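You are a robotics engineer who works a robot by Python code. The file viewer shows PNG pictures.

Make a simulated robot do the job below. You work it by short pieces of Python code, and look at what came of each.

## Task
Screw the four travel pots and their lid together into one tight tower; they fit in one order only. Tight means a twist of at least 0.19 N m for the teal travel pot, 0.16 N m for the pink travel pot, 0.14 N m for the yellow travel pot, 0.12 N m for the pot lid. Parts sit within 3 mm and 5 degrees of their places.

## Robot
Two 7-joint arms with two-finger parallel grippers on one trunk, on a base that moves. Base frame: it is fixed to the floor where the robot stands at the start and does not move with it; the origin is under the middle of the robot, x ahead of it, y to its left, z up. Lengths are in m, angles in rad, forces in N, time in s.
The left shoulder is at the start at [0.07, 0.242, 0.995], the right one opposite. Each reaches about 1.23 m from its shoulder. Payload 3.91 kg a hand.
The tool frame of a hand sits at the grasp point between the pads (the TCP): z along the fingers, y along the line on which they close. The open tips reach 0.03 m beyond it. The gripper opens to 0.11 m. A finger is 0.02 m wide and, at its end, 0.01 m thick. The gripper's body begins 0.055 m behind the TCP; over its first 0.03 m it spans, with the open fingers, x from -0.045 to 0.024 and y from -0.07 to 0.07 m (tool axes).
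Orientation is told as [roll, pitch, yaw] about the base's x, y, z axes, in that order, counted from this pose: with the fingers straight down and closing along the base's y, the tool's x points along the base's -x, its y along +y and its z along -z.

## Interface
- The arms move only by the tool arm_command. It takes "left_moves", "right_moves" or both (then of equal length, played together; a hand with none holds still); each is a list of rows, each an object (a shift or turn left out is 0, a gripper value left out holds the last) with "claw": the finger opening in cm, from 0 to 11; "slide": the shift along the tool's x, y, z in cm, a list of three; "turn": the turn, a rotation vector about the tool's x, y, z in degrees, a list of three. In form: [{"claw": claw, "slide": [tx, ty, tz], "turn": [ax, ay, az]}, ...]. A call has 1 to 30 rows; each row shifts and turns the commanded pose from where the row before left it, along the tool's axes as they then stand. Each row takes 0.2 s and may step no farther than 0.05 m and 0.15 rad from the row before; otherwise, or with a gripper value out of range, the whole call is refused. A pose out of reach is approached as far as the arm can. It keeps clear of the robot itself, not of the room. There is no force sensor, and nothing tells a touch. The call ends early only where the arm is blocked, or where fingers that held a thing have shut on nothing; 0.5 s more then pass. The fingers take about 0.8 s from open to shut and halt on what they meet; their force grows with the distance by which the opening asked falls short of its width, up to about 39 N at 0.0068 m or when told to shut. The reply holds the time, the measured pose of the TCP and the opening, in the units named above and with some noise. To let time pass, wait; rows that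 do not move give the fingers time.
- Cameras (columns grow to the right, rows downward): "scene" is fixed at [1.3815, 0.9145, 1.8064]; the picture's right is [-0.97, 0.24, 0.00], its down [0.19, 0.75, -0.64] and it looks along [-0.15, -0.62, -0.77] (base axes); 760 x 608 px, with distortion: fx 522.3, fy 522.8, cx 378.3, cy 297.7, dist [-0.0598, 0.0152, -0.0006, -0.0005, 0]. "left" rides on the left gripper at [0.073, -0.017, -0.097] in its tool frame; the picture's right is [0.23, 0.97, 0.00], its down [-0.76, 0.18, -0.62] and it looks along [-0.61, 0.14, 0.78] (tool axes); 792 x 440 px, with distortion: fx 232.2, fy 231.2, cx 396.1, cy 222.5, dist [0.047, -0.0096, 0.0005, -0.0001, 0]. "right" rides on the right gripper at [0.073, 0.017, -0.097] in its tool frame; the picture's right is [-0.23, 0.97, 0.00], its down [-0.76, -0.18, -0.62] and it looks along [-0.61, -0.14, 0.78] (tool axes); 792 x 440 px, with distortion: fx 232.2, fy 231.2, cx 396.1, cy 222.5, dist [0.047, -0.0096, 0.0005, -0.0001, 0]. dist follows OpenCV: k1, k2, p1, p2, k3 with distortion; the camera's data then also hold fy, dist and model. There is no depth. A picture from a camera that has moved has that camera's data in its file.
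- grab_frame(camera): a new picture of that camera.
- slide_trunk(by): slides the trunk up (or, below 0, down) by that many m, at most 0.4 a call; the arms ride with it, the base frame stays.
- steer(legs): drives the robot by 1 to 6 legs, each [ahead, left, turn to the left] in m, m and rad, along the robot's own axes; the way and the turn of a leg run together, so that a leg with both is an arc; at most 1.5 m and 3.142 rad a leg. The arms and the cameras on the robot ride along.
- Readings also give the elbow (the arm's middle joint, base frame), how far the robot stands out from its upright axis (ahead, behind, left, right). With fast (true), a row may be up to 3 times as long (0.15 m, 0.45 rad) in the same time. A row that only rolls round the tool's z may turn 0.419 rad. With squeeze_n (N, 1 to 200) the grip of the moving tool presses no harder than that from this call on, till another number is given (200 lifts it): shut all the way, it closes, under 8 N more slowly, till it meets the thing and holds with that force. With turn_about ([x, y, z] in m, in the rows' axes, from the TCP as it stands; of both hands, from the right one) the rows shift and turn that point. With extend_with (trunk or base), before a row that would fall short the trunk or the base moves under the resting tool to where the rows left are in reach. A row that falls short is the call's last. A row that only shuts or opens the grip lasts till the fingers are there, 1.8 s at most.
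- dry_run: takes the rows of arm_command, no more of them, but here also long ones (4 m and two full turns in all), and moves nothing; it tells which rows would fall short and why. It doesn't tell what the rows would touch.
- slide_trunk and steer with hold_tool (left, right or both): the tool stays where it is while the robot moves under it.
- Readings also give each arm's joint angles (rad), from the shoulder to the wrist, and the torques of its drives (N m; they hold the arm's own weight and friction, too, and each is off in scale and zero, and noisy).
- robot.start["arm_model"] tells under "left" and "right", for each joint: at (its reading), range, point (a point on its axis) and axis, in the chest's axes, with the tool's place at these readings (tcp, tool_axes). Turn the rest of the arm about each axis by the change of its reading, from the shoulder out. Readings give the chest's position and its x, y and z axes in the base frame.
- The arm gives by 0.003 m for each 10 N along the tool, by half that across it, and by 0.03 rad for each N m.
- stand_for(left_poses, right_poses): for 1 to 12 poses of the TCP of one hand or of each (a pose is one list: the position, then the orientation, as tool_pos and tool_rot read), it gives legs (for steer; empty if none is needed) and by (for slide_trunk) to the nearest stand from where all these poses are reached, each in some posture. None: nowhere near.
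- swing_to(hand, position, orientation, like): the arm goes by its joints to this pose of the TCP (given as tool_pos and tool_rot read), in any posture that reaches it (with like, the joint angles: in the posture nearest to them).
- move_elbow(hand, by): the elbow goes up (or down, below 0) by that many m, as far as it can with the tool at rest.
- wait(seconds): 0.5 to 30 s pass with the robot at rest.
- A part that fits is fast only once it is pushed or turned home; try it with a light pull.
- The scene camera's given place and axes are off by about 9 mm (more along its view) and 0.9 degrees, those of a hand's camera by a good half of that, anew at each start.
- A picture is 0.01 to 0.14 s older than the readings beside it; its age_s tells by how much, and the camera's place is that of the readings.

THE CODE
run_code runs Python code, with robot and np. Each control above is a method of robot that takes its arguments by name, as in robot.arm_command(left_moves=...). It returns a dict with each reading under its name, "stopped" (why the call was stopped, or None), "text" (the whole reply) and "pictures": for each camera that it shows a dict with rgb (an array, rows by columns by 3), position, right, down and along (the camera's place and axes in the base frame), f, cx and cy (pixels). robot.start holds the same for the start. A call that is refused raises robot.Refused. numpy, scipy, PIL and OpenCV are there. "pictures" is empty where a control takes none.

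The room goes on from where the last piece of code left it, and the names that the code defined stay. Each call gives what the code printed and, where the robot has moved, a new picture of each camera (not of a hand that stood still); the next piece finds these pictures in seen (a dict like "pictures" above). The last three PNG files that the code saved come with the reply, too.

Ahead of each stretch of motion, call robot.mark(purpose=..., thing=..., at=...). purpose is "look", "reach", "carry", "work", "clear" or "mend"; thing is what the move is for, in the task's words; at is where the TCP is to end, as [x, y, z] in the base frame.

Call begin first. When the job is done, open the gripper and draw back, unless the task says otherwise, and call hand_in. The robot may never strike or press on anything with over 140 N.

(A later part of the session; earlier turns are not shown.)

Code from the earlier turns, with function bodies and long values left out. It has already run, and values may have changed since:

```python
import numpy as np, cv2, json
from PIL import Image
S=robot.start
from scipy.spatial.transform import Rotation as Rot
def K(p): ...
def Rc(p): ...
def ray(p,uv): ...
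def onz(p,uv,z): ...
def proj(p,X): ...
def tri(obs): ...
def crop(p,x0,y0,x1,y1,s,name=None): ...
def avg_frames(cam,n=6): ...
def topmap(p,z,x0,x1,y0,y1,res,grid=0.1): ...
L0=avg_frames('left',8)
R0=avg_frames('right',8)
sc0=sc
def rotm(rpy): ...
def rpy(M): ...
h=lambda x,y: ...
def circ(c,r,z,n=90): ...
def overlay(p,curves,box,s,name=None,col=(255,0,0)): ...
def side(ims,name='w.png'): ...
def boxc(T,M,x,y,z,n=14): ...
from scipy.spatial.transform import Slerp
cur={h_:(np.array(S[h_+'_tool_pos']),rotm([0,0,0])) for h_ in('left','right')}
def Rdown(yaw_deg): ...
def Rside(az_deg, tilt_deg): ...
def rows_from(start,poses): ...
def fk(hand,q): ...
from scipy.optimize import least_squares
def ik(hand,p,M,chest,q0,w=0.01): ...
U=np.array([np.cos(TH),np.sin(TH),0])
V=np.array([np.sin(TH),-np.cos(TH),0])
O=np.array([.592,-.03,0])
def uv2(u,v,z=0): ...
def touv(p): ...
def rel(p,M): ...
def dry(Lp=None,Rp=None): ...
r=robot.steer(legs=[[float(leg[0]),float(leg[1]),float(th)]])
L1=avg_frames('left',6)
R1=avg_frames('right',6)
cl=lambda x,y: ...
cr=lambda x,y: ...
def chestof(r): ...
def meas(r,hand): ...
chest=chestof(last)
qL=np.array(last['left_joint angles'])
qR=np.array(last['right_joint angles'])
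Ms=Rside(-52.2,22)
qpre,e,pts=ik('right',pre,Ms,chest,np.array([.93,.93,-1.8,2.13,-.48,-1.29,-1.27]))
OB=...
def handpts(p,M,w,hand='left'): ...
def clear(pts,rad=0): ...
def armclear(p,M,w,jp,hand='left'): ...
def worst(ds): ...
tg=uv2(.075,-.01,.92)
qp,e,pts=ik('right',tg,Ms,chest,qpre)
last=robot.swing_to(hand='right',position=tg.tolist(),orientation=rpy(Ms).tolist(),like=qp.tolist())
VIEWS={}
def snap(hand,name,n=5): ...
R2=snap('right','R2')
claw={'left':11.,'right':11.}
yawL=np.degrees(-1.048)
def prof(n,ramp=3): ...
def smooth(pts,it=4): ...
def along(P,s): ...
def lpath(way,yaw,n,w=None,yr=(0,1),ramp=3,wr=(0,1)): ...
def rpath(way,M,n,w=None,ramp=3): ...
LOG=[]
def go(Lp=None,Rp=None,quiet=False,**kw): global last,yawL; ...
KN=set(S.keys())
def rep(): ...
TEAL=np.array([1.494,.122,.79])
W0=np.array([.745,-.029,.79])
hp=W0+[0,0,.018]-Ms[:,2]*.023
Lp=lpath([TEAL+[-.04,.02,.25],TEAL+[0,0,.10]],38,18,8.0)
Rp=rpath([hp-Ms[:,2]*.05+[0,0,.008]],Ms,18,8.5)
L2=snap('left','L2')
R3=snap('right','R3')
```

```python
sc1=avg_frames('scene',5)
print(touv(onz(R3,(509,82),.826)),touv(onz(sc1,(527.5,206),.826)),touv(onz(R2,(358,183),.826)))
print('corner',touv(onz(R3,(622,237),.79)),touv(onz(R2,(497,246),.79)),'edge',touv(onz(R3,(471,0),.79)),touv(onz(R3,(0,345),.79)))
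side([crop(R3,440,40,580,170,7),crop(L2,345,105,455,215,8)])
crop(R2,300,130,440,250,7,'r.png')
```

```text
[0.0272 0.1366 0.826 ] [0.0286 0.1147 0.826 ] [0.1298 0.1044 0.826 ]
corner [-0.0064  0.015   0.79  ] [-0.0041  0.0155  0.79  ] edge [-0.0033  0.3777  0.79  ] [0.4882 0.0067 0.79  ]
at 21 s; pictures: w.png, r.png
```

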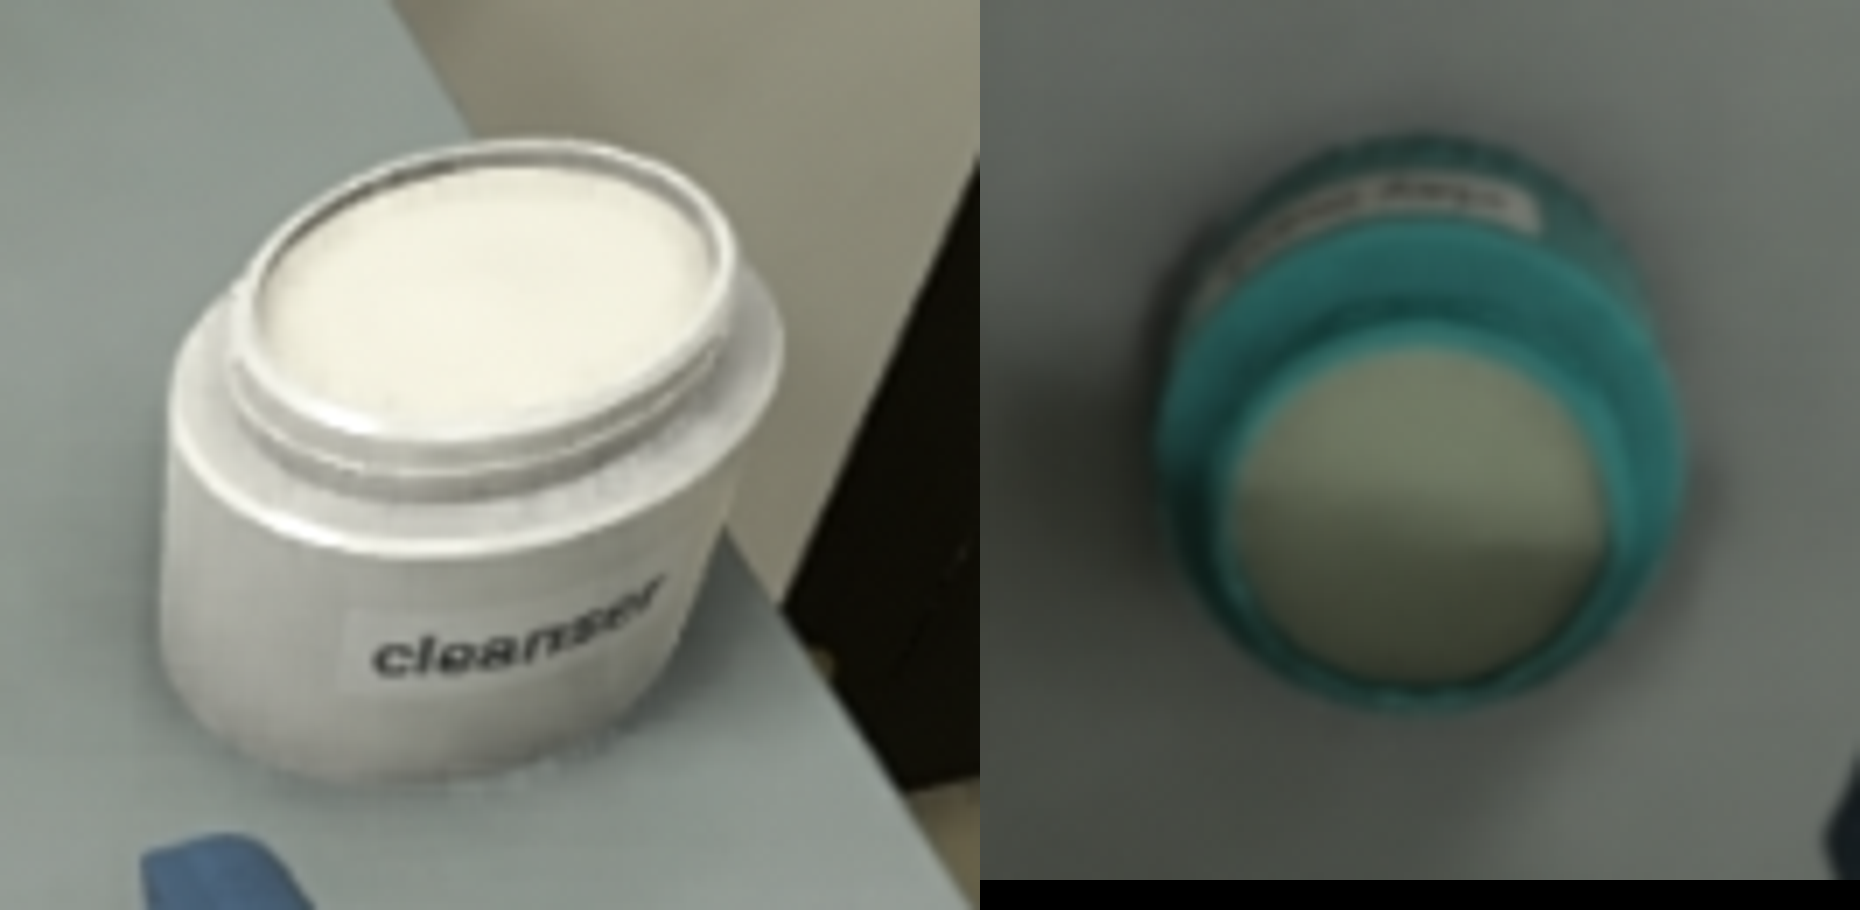

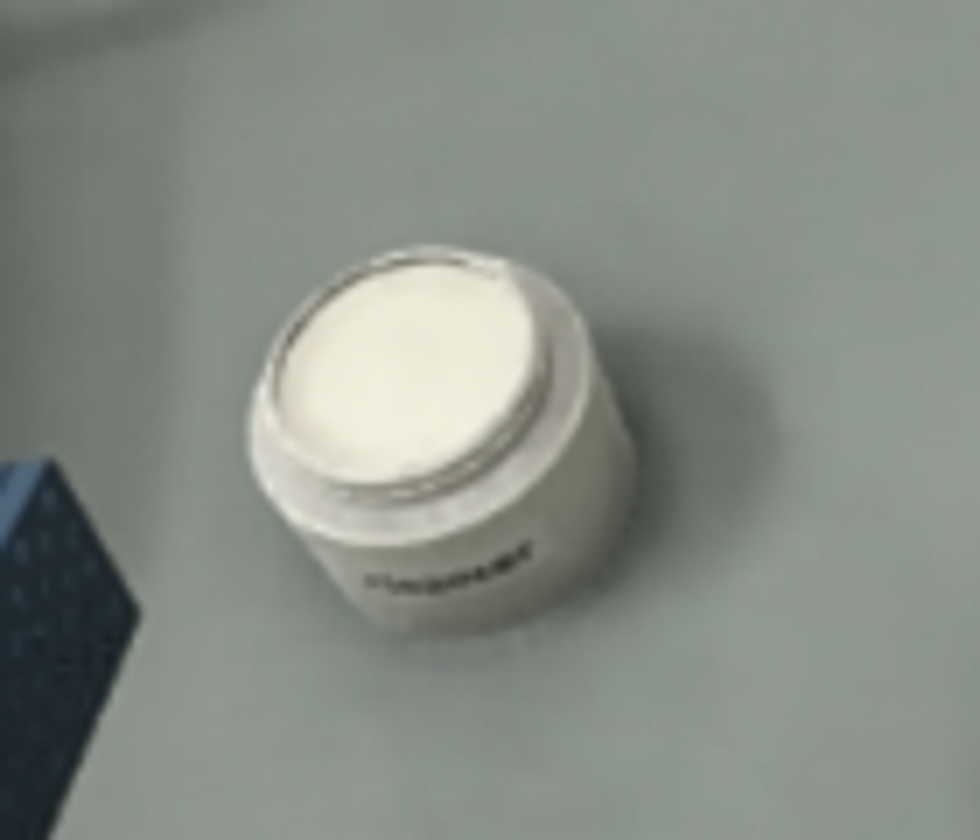

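```python
for nm,p,hand,r_ in(('L0',L0,'left',S),('R0',R0,'right',S),('L1',L1,'left',r),('R1',R1,'right',r)):
    p['T']=meas(r_,hand);p['w']=r_[hand+'_grip_width'];p['hand']=hand;VIEWS[nm]=p
sc0['hand']='scene';VIEWS['sc0']=sc0;sc1['hand']='scene';VIEWS['sc1']=sc1
for nm,p in VIEWS.items():
    if 'T' in p: print(nm,p['T'][1].T@(p['position']-p['T'][0]),Rot.from_matrix(p['T'][1].T@Rc(p)).as_rotvec())
def tile(p,uv,label,half=12,s=10,gain=True):
    x0,y0=int(round(uv[0]))-half,int(round(uv[1]))-half
    pad=np.pad(p['rgb'],((60,60),(60,60),(0,0)),mode='edge')[y0+60:y0+60+2*half+1,x0+60:x0+60+2*half+1].astype(float)
    if gain: lo,hi=pad.min(),pad.max();pad=(pad-lo)/(hi-lo+1)*255
    im=np.array(Image.fromarray(pad.astype(np.uint8)).resize(((2*half+1)*s,)*2,Image.BICUBIC))
    c=((np.array(uv)-[x0,y0]+.5)*s-.5).round().astype(int)
    cv2.drawMarker(im,tuple(c.tolist()),(255,0,0),cv2.MARKER_CROSS,9,1);cv2.putText(im,label,(3,13),0,.45,(255,255,0),1)
    return Image.fromarray(im)
def montage(ts,cols,name):
    w,h_=ts[0].size;W=Image.new('RGB',(w*cols,h_*((len(ts)+cols-1)//cols)))
    for i,t in enumerate(ts): W.paste(t,(i%cols*w,i//cols*h_))
    W.save(name)
def bright(p,g=.55):
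    q=dict(p);q['rgb']=(255*(p['rgb']/255.)**g).astype(np.uint8);return q
ims=[]
for nm in('L1','L2','R2','R3'):
    p=VIEWS[nm];T,M=p['T'];cs=[]
    for sy in(-1,1): cs+=boxc(T,M,(-.01,.01),(sy*p['w']/2,)*2,(-.04,.03),12)
    ims.append(overlay(bright(p),cs,(240,140,560,300),5))
montage(ims[:2],1,'l.png');montage(ims[2:],1,'r.png')
```

```text
R2 [ 0.072   0.0187 -0.0968] [-0.4798 -0.6038  1.7245]
L2 [ 0.074  -0.0168 -0.0983] [-0.5673 -0.4502  1.2864]
R3 [ 0.073   0.0182 -0.0983] [-0.4764 -0.6025  1.7245]
L0 [ 0.0741 -0.0174 -0.0977] [-0.5672 -0.4529  1.2864]
R0 [ 0.0741  0.0165 -0.0965] [-0.4798 -0.6032  1.7213]
L1 [ 0.0722 -0.019  -0.0982] [-0.5657 -0.4503  1.2883]
R1 [ 0.0716  0.0157 -0.0972] [-0.4789 -0.6028  1.7231]
at 21 s; pictures: l.png, r.png
```

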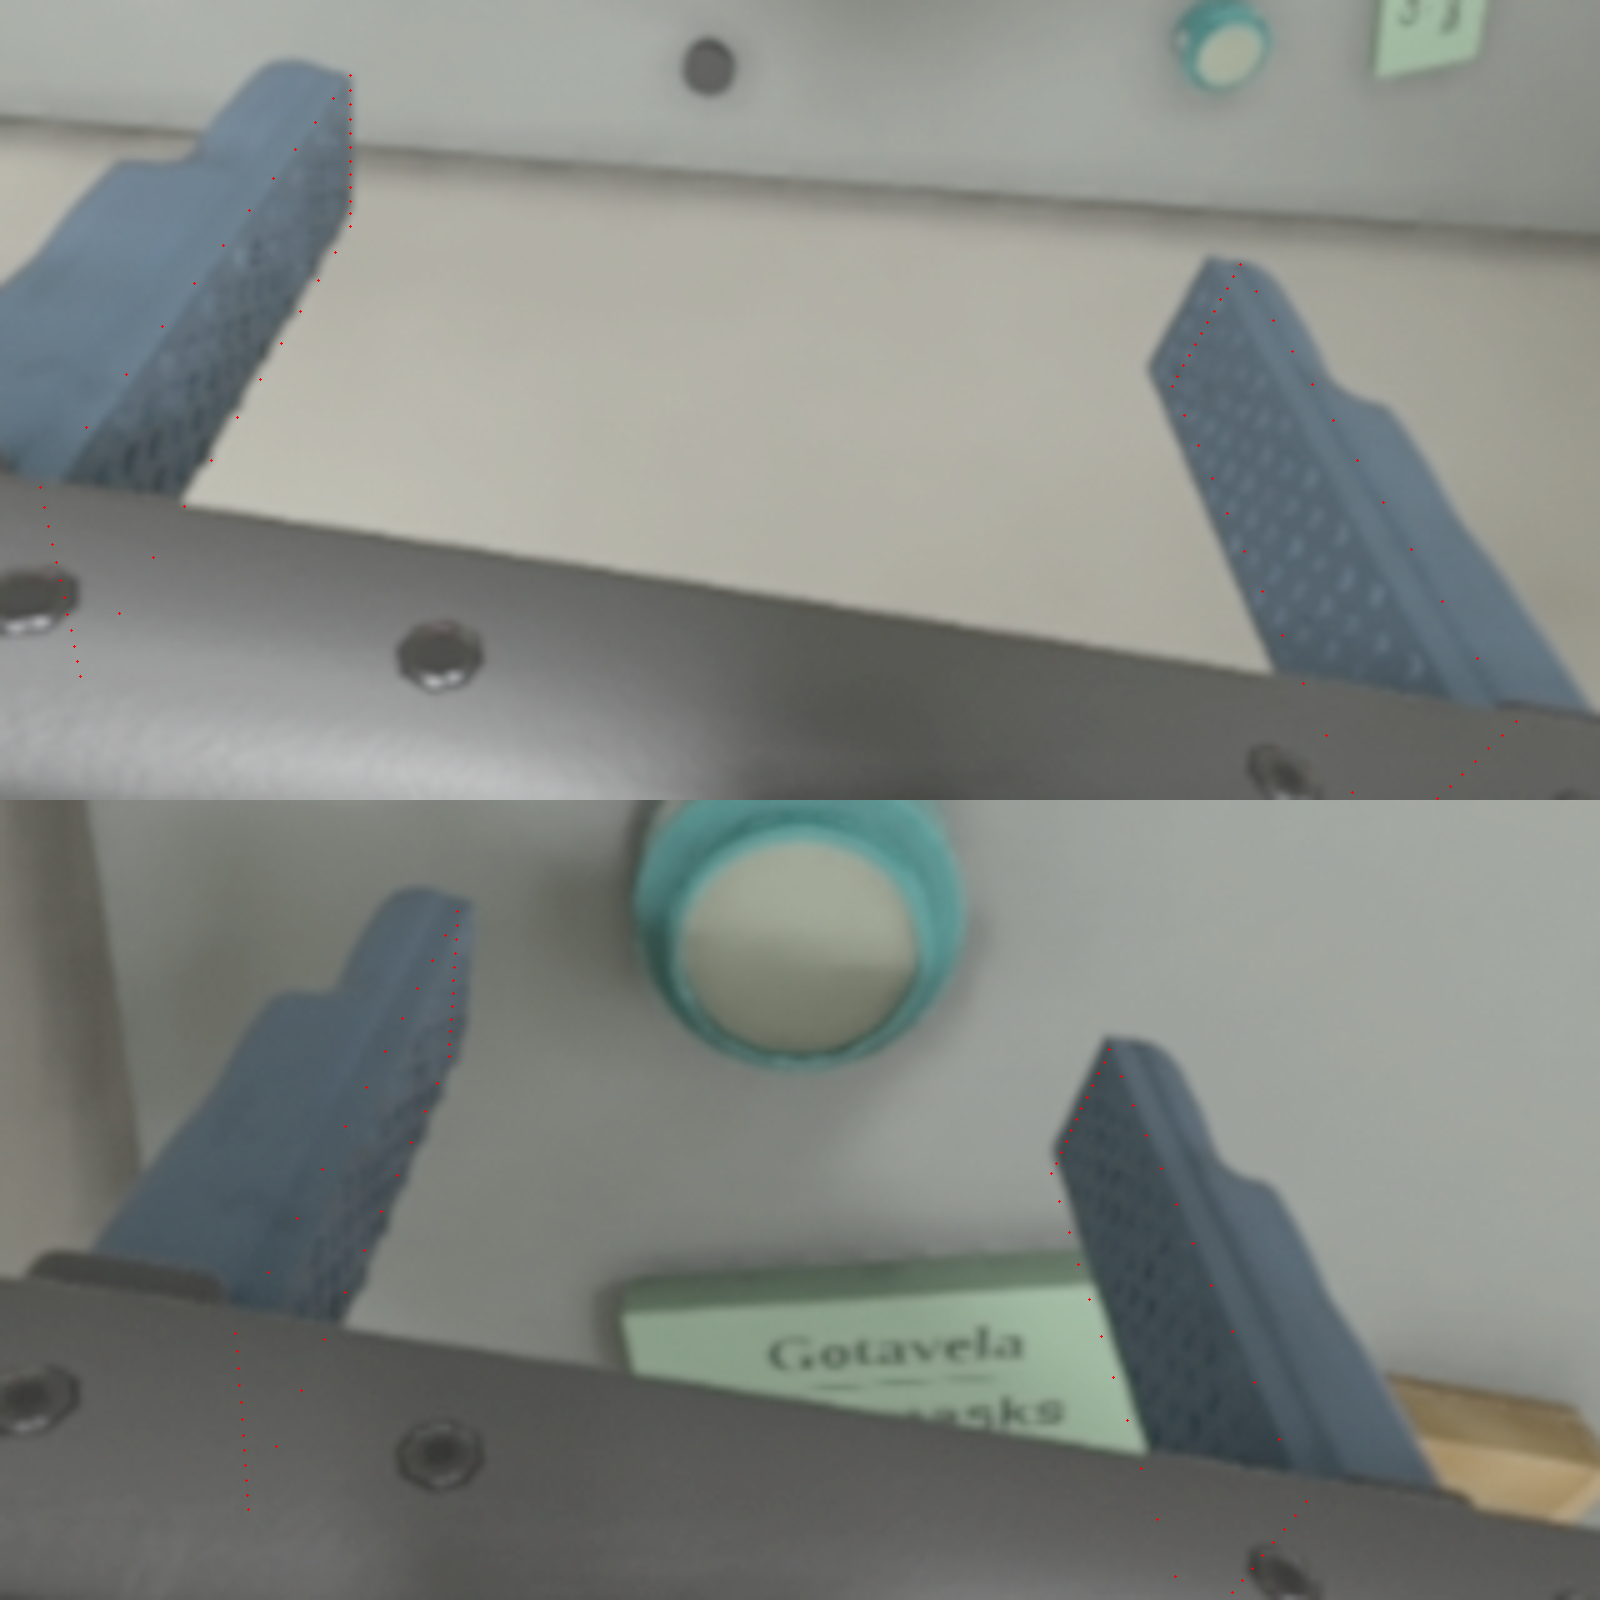

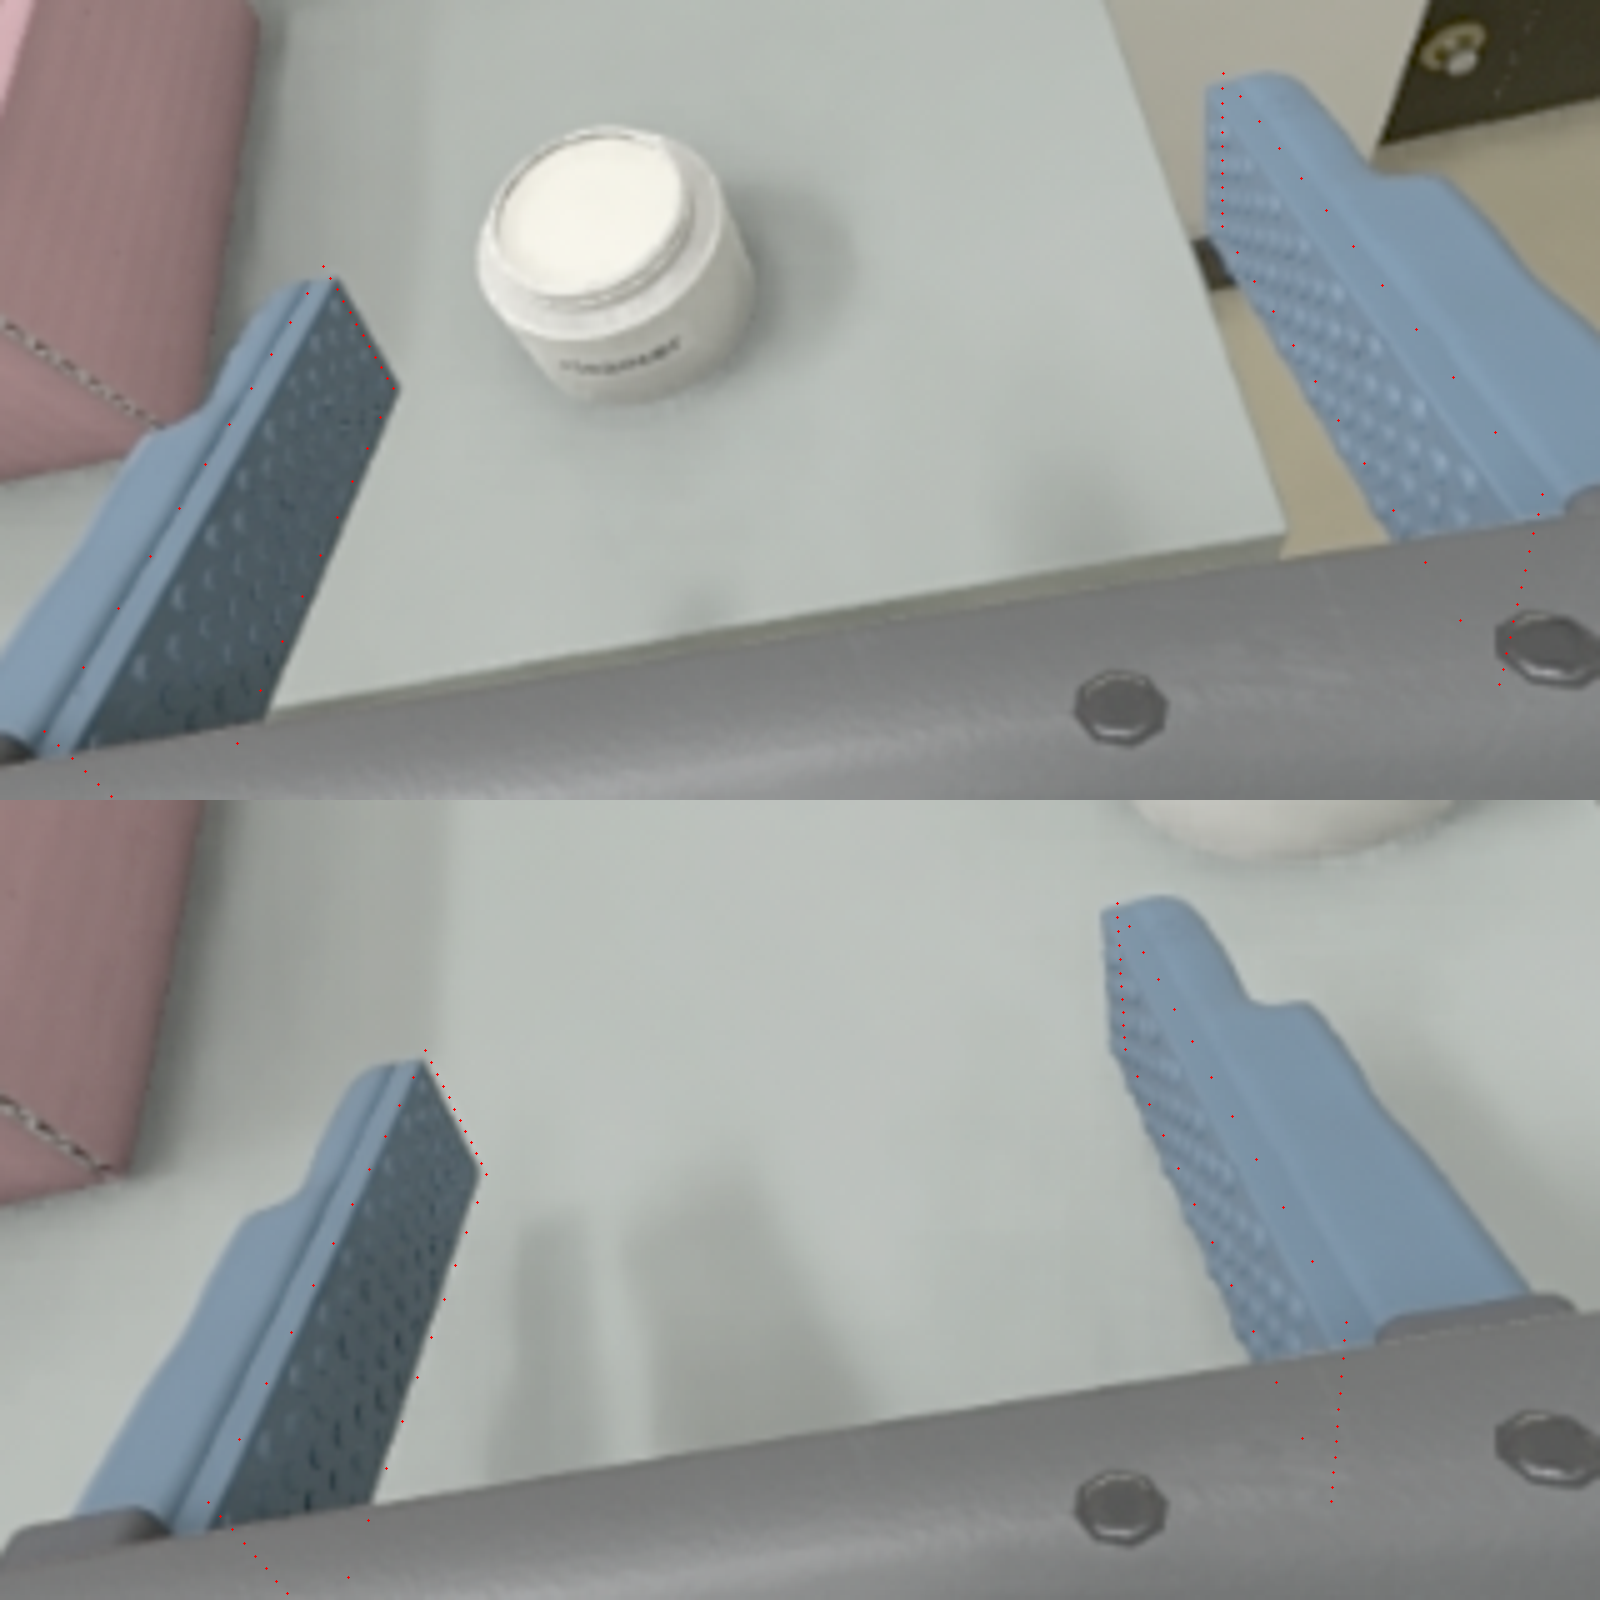

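```python
G={'c0':{'sc0':(565,227),'R1':cr(55,48),'R2':(497,246),'R3':(622,237)},
'c1':{'sc0':(412,155.5),'R1':cr(247,786),'R0':(392,245),'L1':cl(79,483),'R2':(418,12)},
'bfnb':{'R0':h(1367,310),'L0':h(545,315),'R3':(265.5,214.5)},
'bfnt':{'sc0':h(1011,488),'R0':h(1466,349),'R2':(230,195),'R3':(180,155)},
'bbnb':{'R0':h(1172,426),'R1':cr(531,291),'R2':(291,143),'R3':(286,108)},
'bfft':{'sc0':h(909,601),'R0':h(1529,497),'R2':(32,239)},
'bffb':{'sc0':h(902,633),'R2':(112,260),'R3':(46,261)},
'fn':{'sc0':h(943,345),'L0':h(72,500),'L1':cl(33,138),'R1':cr(595,380)},
'ff':{'sc0':h(779,492),'L1':cl(613,205),'R1':cr(1477,35)},
'g1':{'sc0':h(428,704),'L1':cl(945,466),'L2':(364,242.5)},
'tr':{'sc0':h(742,843),'L2':(742,236)}}
ts=[tile(VIEWS[v],uv,k+' '+v) for k,o in G.items() for v,uv in o.items()]
print(len(ts));montage(ts[:20],5,'l.png');montage(ts[20:],5,'r.png')
```

```text
38
at 21 s; pictures: l.png, r.png
```

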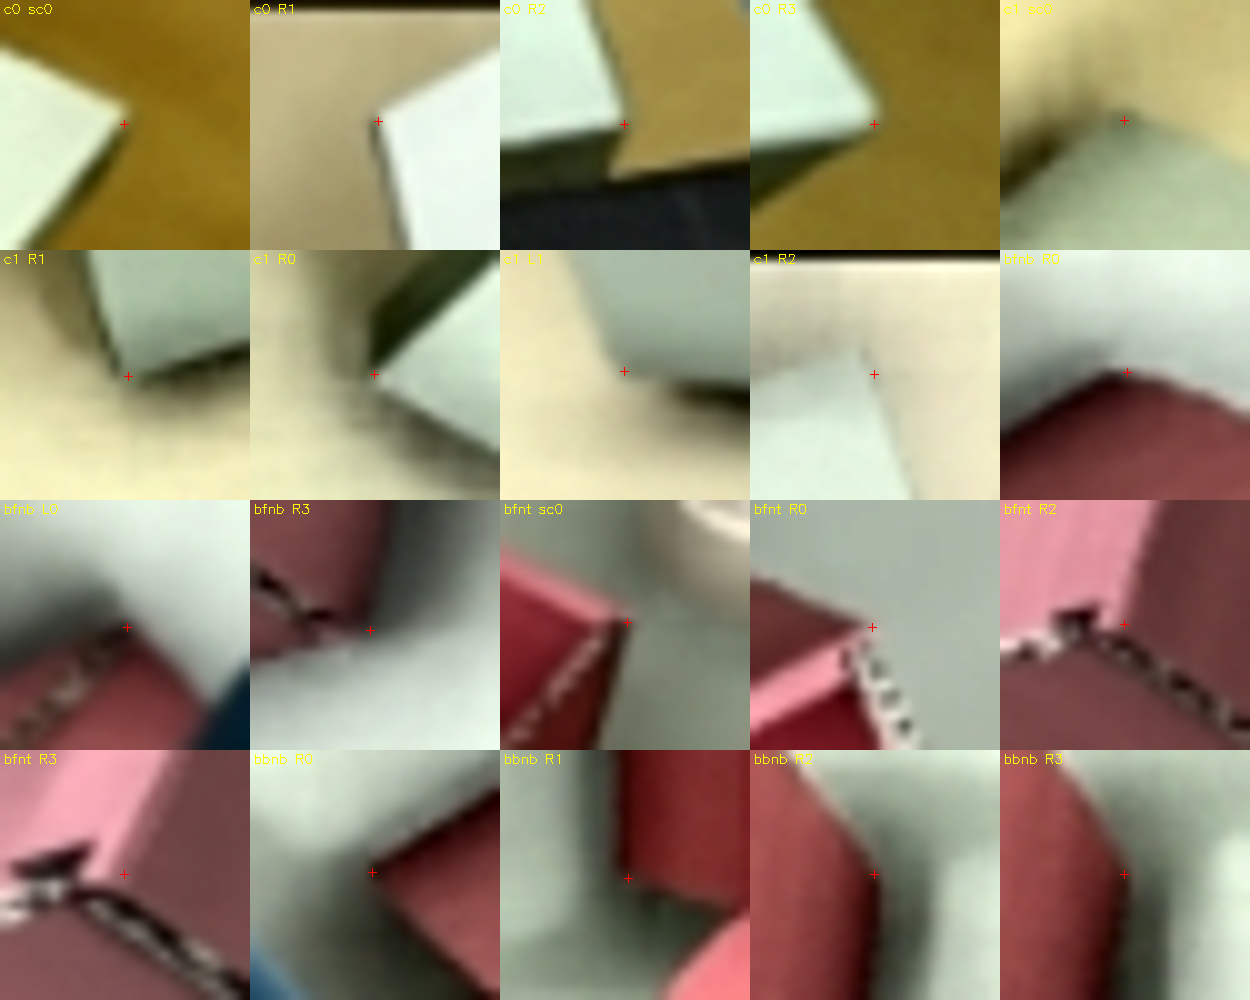

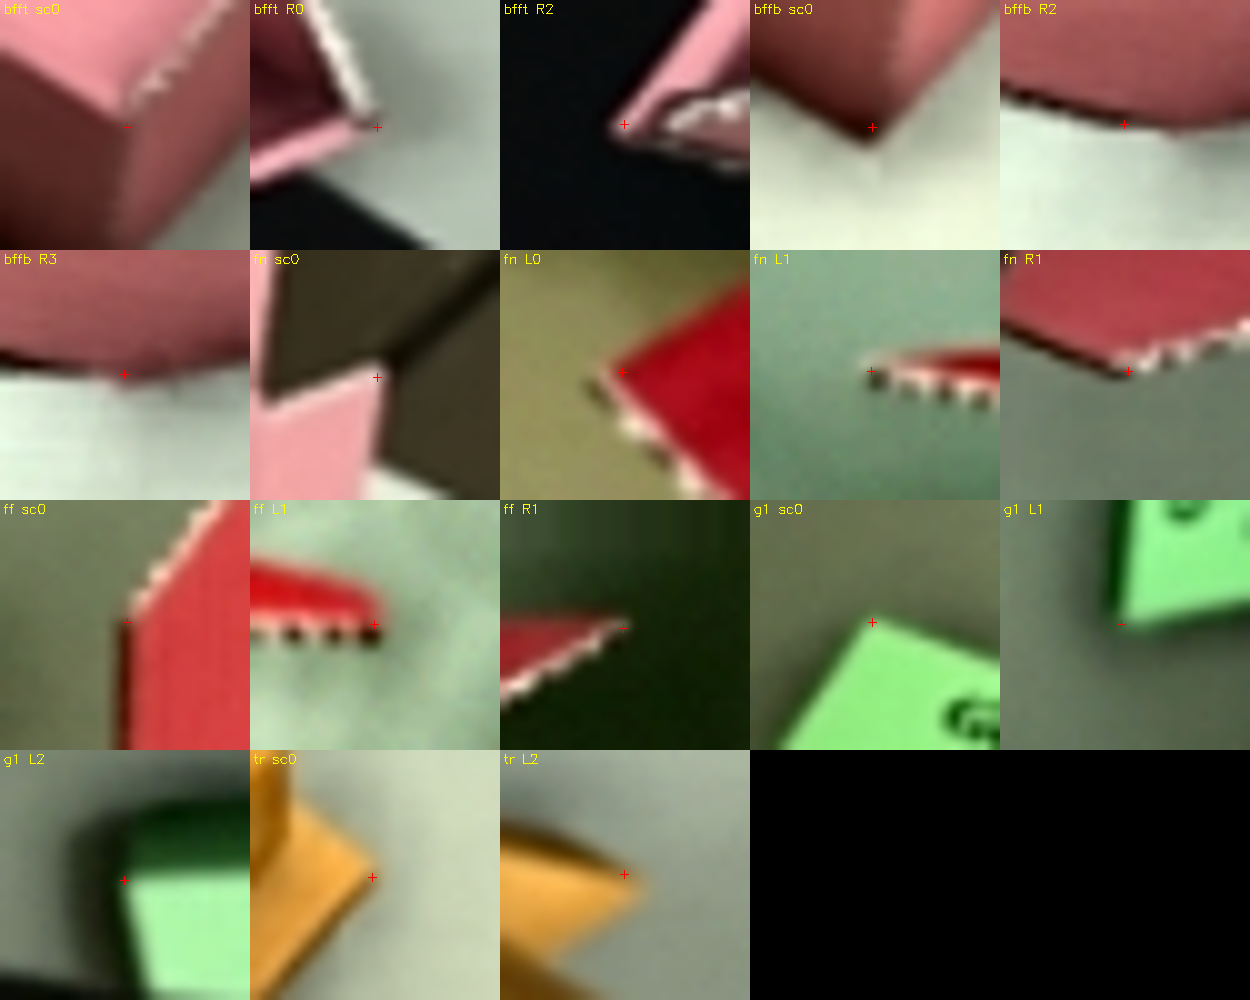

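```python
CO={'c0':[(.8,-1.5),(0,-.6),(.1,-.3),(.7,-.5)],'c1':[(.6,-.5),(0,.2),(0,.2),(-.5,0),(-1.1,-3)],'bfnb':[(0,-.4),(0,-.5),(0,.5)],'bfnt':[(.6,-.7),(0,-.2),(-.7,1.2),(-1.6,1.2)],
'bbnb':[(-.3,0),(-.8,0),(.8,0),(.7,0)],'bfft':[(0,.2),(-.5,.4),(-1.4,.8)],'bffb':[(0,2.3),(5,1.5),(0,1.5)],'fn':[(.8,-1.5),(-2.8,-.2),(-.3,-.3),(-1,0)],'ff':[(0,-.5),(.5,0),(.5,-.5)],'g1':[(0,-.5),(0,.2),(0,-.3)],'tr':[(.6,-1.3),(2.5,1.5)]}
GG={k:{v:np.array(uv)+c for (v,uv),c in zip(o.items(),CO[k])} for k,o in G.items()}
z_=lambda x0,y0,s:(lambda x,y:np.array([x0+(x+.5)/s-.5,y0+(y+.5)/s-.5]))
GG['w0']={'sc0':z_(490,205,12)(355,262),'L0':z_(130,30,6)(277,328),'R0':z_(600,70,6)(403,308),'R1':cr(324,113),'R2':z_(300,130,7)(409,366)}
GG['pink']={'sc0':z_(220,200,6)(863,266),'L1':cl(493,375),'R1':cr(876,411)}
GG['lid']={'sc0':(326.2,246),'L1':cl(545,461),'R1':cr(911,497)}
GG['teal']={'sc0':z_(220,200,6)(181,730),'L1':cl(855,453),'L2':z_(345,105,8)(441,520)}
GG['yellow']={'sc0':z_(155,493,12)(312,277),'L1':cl(1433,203)}
f5=z_(240,140,5)
FING={'left':[(.11,-1,1,f5(353,76)),(.11,-1,-1,f5(351,212)),(.11,1,1,f5(1210,256)),(.11,1,-1,f5(1146,368)),(.0812,-1,1,f5(474,103)),(.0812,-1,-1,f5(468,240)),(.0812,1,1,f5(1106,237)),(.0812,1,-1,f5(1053,350))],
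'right':[(.11,-1,1,f5(333,277)),(.11,-1,-1,f5(401,388)),(.11,1,1,f5(1205,88)),(.11,1,-1,f5(1206,228)),(.086,-1,1,f5(424,260)),(.086,-1,-1,f5(482,372)),(.086,1,1,f5(1101,112)),(.086,1,-1,f5(1111,248))]}
SCR={'left':[f5(30,600),f5(440,655),f5(1283,775),h(1118,610)],'right':[h(448,635),h(577,615),f5(1121,708),f5(1553,649)]}
NOM={'left':(np.array([.073,-.017,-.097]),Rot.from_rotvec([-.5667,-.4511,1.287]).as_matrix()),'right':(np.array([.073,.017,-.097]),Rot.from_rotvec([-.4787,-.6031,1.7233]).as_matrix())}
def toolpose(p):
    t,R=NOM[p['hand']];M=Rc(p)@R.T;return p['position']-M@t,M
def mkcam(p,pos,R):
    q=dict(p);q['position']=pos;q['right'],q['down'],q['along']=R.T;return q
def mount(hand,c): t,R=NOM[hand];return t+c[:3],Rot.from_rotvec(c[3:]).as_matrix()@R
def corr(p,C,pre=False,dv=None):
    if p['hand']=='scene':
        c=C['scene'];return mkcam(p,p['position']+c[:3],Rot.from_rotvec(c[3:]).as_matrix()@Rc(p))
    T,M=toolpose(p)
    if dv is not None: T=T+dv[:3];M=Rot.from_rotvec(dv[3:]).as_matrix()@M
    t,R=mount(p['hand'],C[p['hand']]);pos=T+M@t;R=M@R
    if pre: Z=Rot.from_euler('z',C['odo'][2]).as_matrix();pos=Z@pos+[C['odo'][0],C['odo'][1],0];R=Z@R
    return mkcam(p,pos,R)
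TABLE=['c0','c1','bfnb','bbnb','bffb']
def BA(verbose=True):
    names=list(GG);X0=[tri([(VIEWS[v],tuple(uv)) for v,uv in GG[k].items()])[0] for k in names]
    vs=sorted({v for k in names for v in GG[k]});hv=[v for v in vs if VIEWS[v]['hand']!='scene']
    def unpack(x): return dict(scene=x[:6],left=x[6:12],right=x[12:18],odo=x[18:21],zt=x[21],fg=x[22:25],scr=x[25:29]),x[29:29+3*len(names)].reshape(-1,3),dict(zip(hv,x[29+3*len(names):].reshape(-1,6)))
    def f(x,show=False):
        C,X,DV=unpack(x);res=[];cams={v:corr(VIEWS[v],C,v in('L0','R0'),DV.get(v)) for v in vs}
        for k,Xk in zip(names,X):
            e={v:proj(cams[v],Xk)[0]-uv for v,uv in GG[k].items()};res+=[a/.6 for a in e.values()]
            if k in TABLE: res.append([(Xk[2]-C['zt'])/.0005])
            if show: print(k,Xk,touv(Xk),{v:np.round(a,1).tolist() for v,a in e.items()})
        for hand in('left','right'):
            cam=mkcam(L0,*mount(hand,C[hand]));fg=C['fg'];s=C['scr']
            e=proj(cam,[[sx*(.01+fg[0]),sy*(w/2+fg[1]),.03+fg[2]] for w,sy,sx,uv in FING[hand]])-np.array([a[3] for a in FING[hand]]);res.append(e.ravel()/.6)
            e2=proj(cam,[[s[0],y,s[1]] for y in(-s[3],-s[2],s[2],s[3])])-np.array(SCR[hand]);res.append(e2.ravel()/.6)
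            if show: print(hand,np.round(e.ravel(),1),np.round(e2.ravel(),1))
            res.append(C[hand]/np.r_[[.003]*3,[.006]*3])
        res+=[C['scene']/np.r_[[.008]*3,[.012]*3],C['odo']/[.005,.005,.005],C['fg']/[.001,.001,.0007]]+[d/np.r_[[.0004]*3,[.0012]*3] for d in DV.values()]
        return np.concatenate(res)
    x0=np.r_[np.zeros(21),.79,0,0,0,.024,-.062,.022,.044,np.ravel(X0),np.zeros(6*len(hv))]
    s=least_squares(f,x0,loss='soft_l1',f_scale=1.5,x_scale=.001,max_nfev=25)
    C,X,DV=unpack(s.x)
    if verbose: f(s.x,True)
    sd=np.sqrt(np.diag(np.linalg.inv(s.jac.T@s.jac)))
    print(C);print('sd',sd[:25])
    return C,dict(zip(names,X))
CAL,PTS=BA()
```

```text
c0 [ 0.594  -0.0413  0.798 ] [-0.0054  0.0101  0.798 ] {'sc0': [-0.1, -0.2], 'R1': [0.5, -0.4], 'R2': [0.1, -0.2], 'R3': [0.1, -0.0]}
c1 [ 0.9303 -0.4671  0.7981] [-0.0006  0.5527  0.7981] {'sc0': [-0.5, -0.2], 'R1': [-0.6, -0.1], 'R0': [0.4, -0.1], 'L1': [-0.4, 0.2], 'R2': [-0.3, -0.1]}
bfnb [0.8351 0.0553 0.7985] [0.2443 0.0816 0.7985] {'R0': [-0.8, -0.0], 'L0': [0.5, -1.1], 'R3': [-0.3, 0.0]}
bfnt [0.8342 0.0558 0.8726] [0.244  0.0807 0.8726] {'sc0': [-0.2, -0.1], 'R0': [0.4, 0.5], 'R2': [-0.1, -0.3], 'R3': [0.3, 0.2]}
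bbnb [ 0.9307 -0.0661  0.7983] [0.2455 0.2362 0.7983] {'R0': [-0.6, -0.1], 'R1': [-0.1, -0.4], 'R2': [0.1, 0.7], 'R3': [-0.3, -0.4]}
bfft [1.0243 0.204  0.8719] [0.485  0.0801 0.8719] {'sc0': [-0.5, -0.4], 'R0': [0.3, 0.3], 'R2': [0.2, 0.3]}
bffb [1.0216 0.2021 0.7981] [0.4818 0.0799 0.7981] {'sc0': [0.3, 0.1], 'R2': [-0.1, -0.3], 'R3': [-0.0, 0.0]}
fn [ 0.8881 -0.0961  0.9925] [0.1935 0.2337 0.9925] {'sc0': [-0.4, 0.9], 'L0': [-0.2, 0.1], 'L1': [-0.0, 0.1], 'R1': [-0.2, -0.5]}
ff [1.1567 0.1152 0.9934] [0.5351 0.2314 0.9934] {'sc0': [0.5, -0.0], 'L1': [0.3, 0.1], 'R1': [-0.0, 0.1]}
g1 [1.5833 0.1772 0.8131] [0.9103 0.4439 0.8131] {'sc0': [-0.1, -0.1], 'L1': [-0.1, -0.2], 'L2': [0.0, 0.0]}
tr [1.2708 0.4237 0.8086] [0.8144 0.0575 0.8086] {'sc0': [-0.1, 0.0], 'L2': [0.0, -0.0]}
w0 [ 0.749  -0.0303  0.8347] [0.1239 0.0964 0.8347] {'sc0': [0.8, 0.2], 'L0': [-0.1, 0.2], 'R0': [0.2, 0.2], 'R1': [0.1, 1.6], 'R2': [0.1, 0.4]}
pink [ 1.1797 -0.0638  0.8328] [0.4436 0.3869 0.8328] {'sc0': [0.2, -0.1], 'L1': [0.2, 0.2], 'R1': [-0.1, -0.1]}
lid [ 1.2744 -0.1016  0.8097] [0.4952 0.4748 0.8097] {'sc0': [0.2, 0.1], 'L1': [0.1, 0.1], 'R1': [0.1, 0.2]}
teal [1.4933 0.1256 0.8335] [0.8075 0.4294 0.8335] {'sc0': [-0.1, -0.2], 'L1': [1.0, -0.2], 'L2': [-0.0, -0.2]}
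yellow [1.6529 0.5436 0.8335] [1.1898 0.1969 0.8335] {'sc0': [0.1, 0.0], 'L1': [0.0, 0.1]}
left [-0.3  0.1  0.2  0.6 -0.3  0.2  0.3  0.2  0.4  0.1 -0.2 -0.5 -0.1 -0.2 -0.3  0.1] [-0.3 -0.1  0.3 -0.1  0.3  0.3 -0.3 -0.3]
right [ 0.5 -0.1 -0.3  0.2  0.3 -0.   0.1 -0.1 -0.2 -0.4 -0.2  0.2 -0.  -0.1 -0.3 -0.2] [-0.1  0.4  0.2  0.   0.2 -0.2 -0.2 -0. ]
{'scene': array([-0.0079, -0.0038, -0.0049, -0.002 ,  0.0022,  0.0106]), 'left': array([ 0.0022, -0.0012, -0.0059, -0.0041, -0.0066,  0.0014]), 'right': array([ 0.0022,  0.0018, -0.0024, -0.0064, -0.0074,  0.0024]), 'odo': array([ 0.0022, -0.0014,  0.0001]), 'zt': np.float64(0.7981921060695698), 'fg': array([-0.0005, -0.0001, -0.0002]), 'scr': array([ 0.0227, -0.0621,  0.0248,  0.0452])}
sd [0.0043 0.0035 0.0047 0.0035 0.0031 0.0027 0.0007 0.0003 0.0012 0.0013 0.0018 0.0016 0.0007 0.0003 0.0012 0.001  0.0014 0.0014 0.001  0.0024 0.0027 0.0013
 0.0001 0.0004 0.0006]
at 21 s; pictures: none, as the robot has not moved
```

```python
from scipy.ndimage import map_coordinates
ZT=.798
def C_(nm): return corr(VIEWS[nm],CAL,nm in('L0','R0'))
def fitcirc(p,uvs,z):
    Q=np.array([onz(p,tuple(u),z)[:2] for u in uvs])
    s=least_squares(lambda x:np.linalg.norm(Q-x[:2],axis=1)-x[2],np.r_[Q.mean(0),.02]);return s.x,np.abs(s.fun).max()
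def edges(p,c,r,z,arc=(0,360),n=48,rng=1.5,axis=None):
    # arc angles are counted from the direction toward the camera
    a0=np.arctan2(*(p['position'][:2]-np.array(c[:2]))[::-1]);t=a0+np.radians(np.linspace(*arc,n))
    f=lambda t:np.stack([c[0]+r*np.cos(t),c[1]+r*np.sin(t),np.full(len(t),z)],1)
    uv=proj(p,f(t));tg_=proj(p,f(t+.01))-uv;nr=np.stack([tg_[:,1],-tg_[:,0]],1);nr/=np.linalg.norm(nr,axis=1)[:,None]
    s=np.arange(-rng-.6,rng+.61,.1);Q=uv[:,None]+nr[:,None]*s[None,:,None]
    I=np.stack([map_coordinates(p['rgb'][...,k].astype(float),[Q[...,1],Q[...,0]],order=3) for k in range(3)],-1)
    g=np.linalg.norm(I[:,12:]-I[:,:-12],axis=2);j=g.argmax(1);ok=(j>0)&(j<g.shape[1]-1)
    return Q[np.arange(n),j+6][ok]
def resid(p,E,c,r,z):
    uv=proj(p,circ(c,r,z,361));d=E[:,None]-uv[None,:-1];j=np.linalg.norm(d,axis=2).argmin(1)
    t=uv[j+1]-uv[j];t/=np.linalg.norm(t,axis=1)[:,None];e=E-uv[j];return e[:,0]*t[:,1]-e[:,1]*t[:,0]
zr=z_(440,40,7);p=C_('R3')
base=np.array([zr(*a) for a in[(160,660),(190,720),(260,765),(360,787),(470,780),(560,752),(640,700)]])
shd=np.array([zr(*a) for a in[(168,400),(190,470),(280,535),(400,558),(520,553),(650,508),(740,440),(785,345),(765,280),(190,330)]])
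rim=np.array([zr(*a) for a in[(232,325),(270,240),(370,172),(540,138),(660,160),(720,210),(738,265)]])
crm=np.array([zr(*a) for a in[(258,320),(300,255),(400,197),(540,168),(650,190),(710,265)]])
s=least_squares(lambda x:np.r_[resid(p,base,x[:2],x[2]-.0003,ZT+.0005),resid(p,shd,x[:2],x[2],x[3]),resid(p,rim,x[:2],x[4],x[5]),resid(p,crm,x[:2],x[6],x[7])],np.r_[onz(p,(509,82),.835)[:2],.029,.827,.023,.836,.021,.834],x_scale=.001)
print(s.x,touv([*s.x[:2],0]),np.round(s.fun,1));xw=s.x
a=overlay(p,[circ(xw,xw[2],ZT),circ(xw,xw[2],xw[3]),circ(xw,xw[4],xw[5])],(440,40,580,170),7)
zl=z_(345,105,8);p=C_('L2')
base=np.array([zl(*a) for a in[(262,210),(330,157),(440,131),(540,157),(620,225)]])
shd=np.array([zl(*a) for a in[(178,455),(240,300),(340,233),(450,215),(560,240),(680,360),(708,460),(680,585),(205,575)]])
crm=np.array([zl(*a) for a in[(250,525),(305,402),(440,346),(570,398),(630,520),(580,632),(440,684),(305,640)]])
rim=np.array([zl(*a) for a in[(232,520),(285,385),(440,318),(590,378),(655,510)]])
s=least_squares(lambda x:np.r_[resid(p,base,x[:2],x[2]-.0003,ZT+.0005),resid(p,shd,x[:2],x[2],x[3]),resid(p,rim,x[:2],x[4],x[5]),resid(p,crm,x[:2],x[6],x[7]),(x[7]-.8338)/.0005],np.r_[PTS['teal'][:2],.026,.827,.02,.836,.018,.834],x_scale=.001)
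print(s.x,np.round(s.fun,1));xt=s.x
side([a,overlay(bright(p),[circ(xt,xt[2],ZT),circ(xt,xt[2],xt[3]),circ(xt,xt[6],xt[7])],(345,105,455,215),8)])
for nm in('L2','R3'):
    T,M=toolpose(VIEWS[nm]);h_=VIEWS[nm]['hand'];print(nm,T-cur[h_][0],Rot.from_matrix(M@cur[h_][1].T).as_rotvec())
```

```text
[ 0.691  -0.1071  0.0291  0.8298  0.0227  0.8383  0.0204  0.8367] [0.031  0.1216 0.    ] [-0.3 -0.7 -0.3  0.2  0.5  0.3 -0.2  0.1 -0.  -0.1  0.1 -0.3  0.1  0.4  0.1 -0.  -0.1 -0.6  0.3  0.  -0.3 -0.4  0.4  0.3  0.1  1.1  1.  -0.3 -1.  -0.5]
[1.4939 0.1265 0.0263 0.8247 0.0201 0.8336 0.0178 0.8338] [-0.  -0.2 -0.3  0.2  0.8  0.4 -0.2 -0.2 -0.1 -0.1  0.3 -0.2 -0.9  0.5  0.2  0.  -0.2  0.3 -0.3 -0.6  0.  -0.   0.5 -0.2 -0.   0.7 -0.3 -0. ]
L2 [-0.0006  0.0002  0.0042] [ 0.0002 -0.0008  0.0016]
R3 [-0.0004  0.0002  0.0007] [ 0.0032 -0.0043 -0.0033]
at 21 s; pictures: w.png
```

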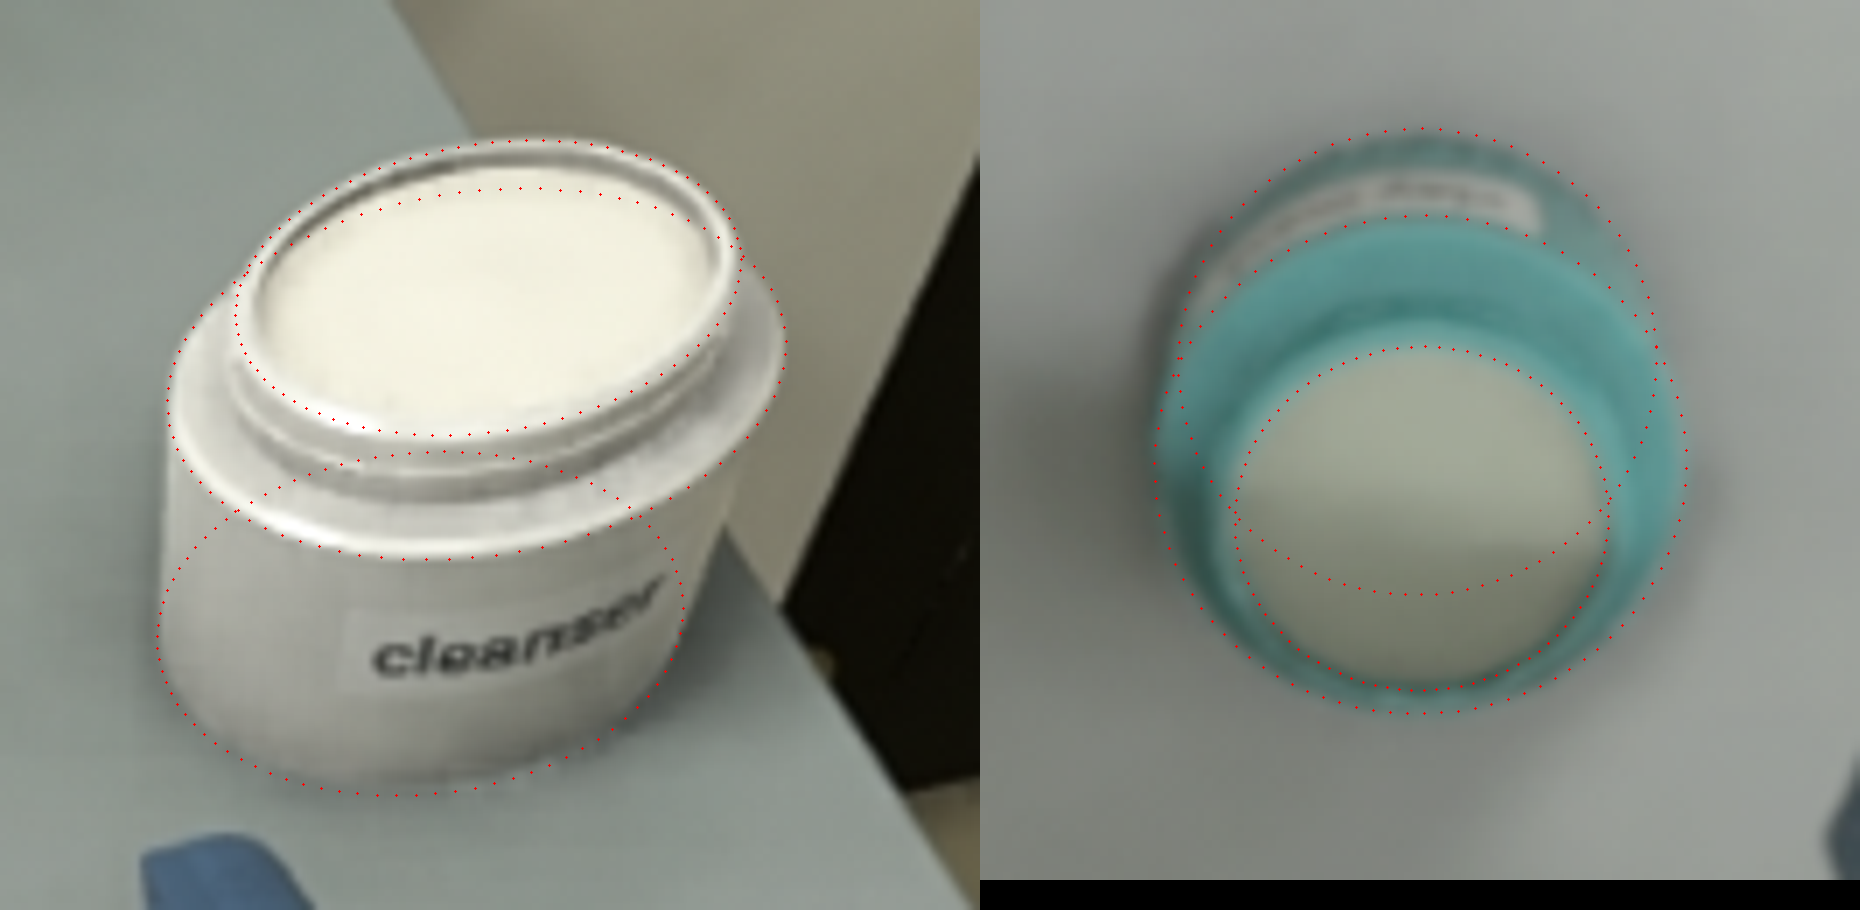

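```python
def sync(nm):
    p=VIEWS[nm];T,M=toolpose(p);cur[p['hand']]=(T,cur[p['hand']][1])
sync('L2');sync('R3')
TEAL=np.array([xt[0],xt[1],ZT]);W1=np.array([xw[0],xw[1],ZT])
hoff=np.array([0,0,.017])-Ms[:,2]*.022
hp=W1+hoff;print(touv(hp))
Rp=rpath([uv2(.031,.022,.84),uv2(.031,.06,.831),hp],Ms,10,8.5)
Lp=lpath([TEAL+[0,0,.045]],38,10,7.0)
print(np.array([touv(q[0]) for q in Rp]));print(dry(Lp,Rp))
robot.mark(purpose='reach',thing='white travel pot',at=hp.tolist())
go(Lp,Rp);snap('left','L3');snap('right','R4')
side([overlay(C_('R4'),[circ(xw,xw[2],ZT),circ(xw,xw[2],xw[3]),circ(xw,xw[4],xw[5])],(300,100,500,260),5),overlay(bright(C_('L3')),[circ(xt,xt[2],ZT),circ(xt,xt[2],xt[3]),circ(xt,xt[6],xt[7])],(310,120,490,280),5)])
```

```text
[0.031  0.1012 0.8232]
[[0.1169 0.0247 0.8439]
 [0.105  0.0243 0.8433]
 [0.0857 0.0237 0.8425]
 [0.0634 0.0235 0.8414]
 [0.0417 0.0274 0.8393]
 [0.031  0.0443 0.8347]
 [0.031  0.0661 0.83  ]
 [0.031  0.0851 0.8263]
 [0.031  0.0968 0.8241]
 [0.031  0.1012 0.8232]]
every row is in reach
t 23.3 stopped None {"left joints allow a turn about the tool's z of": [1.92, -4.014], "right joints allow a turn about the tool's z of": [6.283, -2.094]}
  left [1.4941 0.1289 0.8405] err mm [ 0.2  2.4 -2.5] rot err [0.0031 0.0025 0.0018] w 0.072
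    q [1.203, 0.97, -1.592, 1.288, -1.688, 1.199, -1.087] tau [31.33, 14.3, 12.78, 0.91, -0.47, -0.3, 0.33] elbow uv [ 0.9932 -0.0074  1.2213]
  right [ 0.6794 -0.0913  0.8221] err mm [ 0.9 -0.4 -1.1] rot err [ 0.0046 -0.0031 -0.0036] w 0.086
    q [0.866, 1.068, -1.777, 2.1, -0.613, -1.025, -1.225] tau [18.85, 22.45, 9.76, 9.86, -0.98, -0.44, -0.33] elbow uv [-0.3475 -0.29    1.1503]
at 23 s; pictures: scene, right, left, w.png
```

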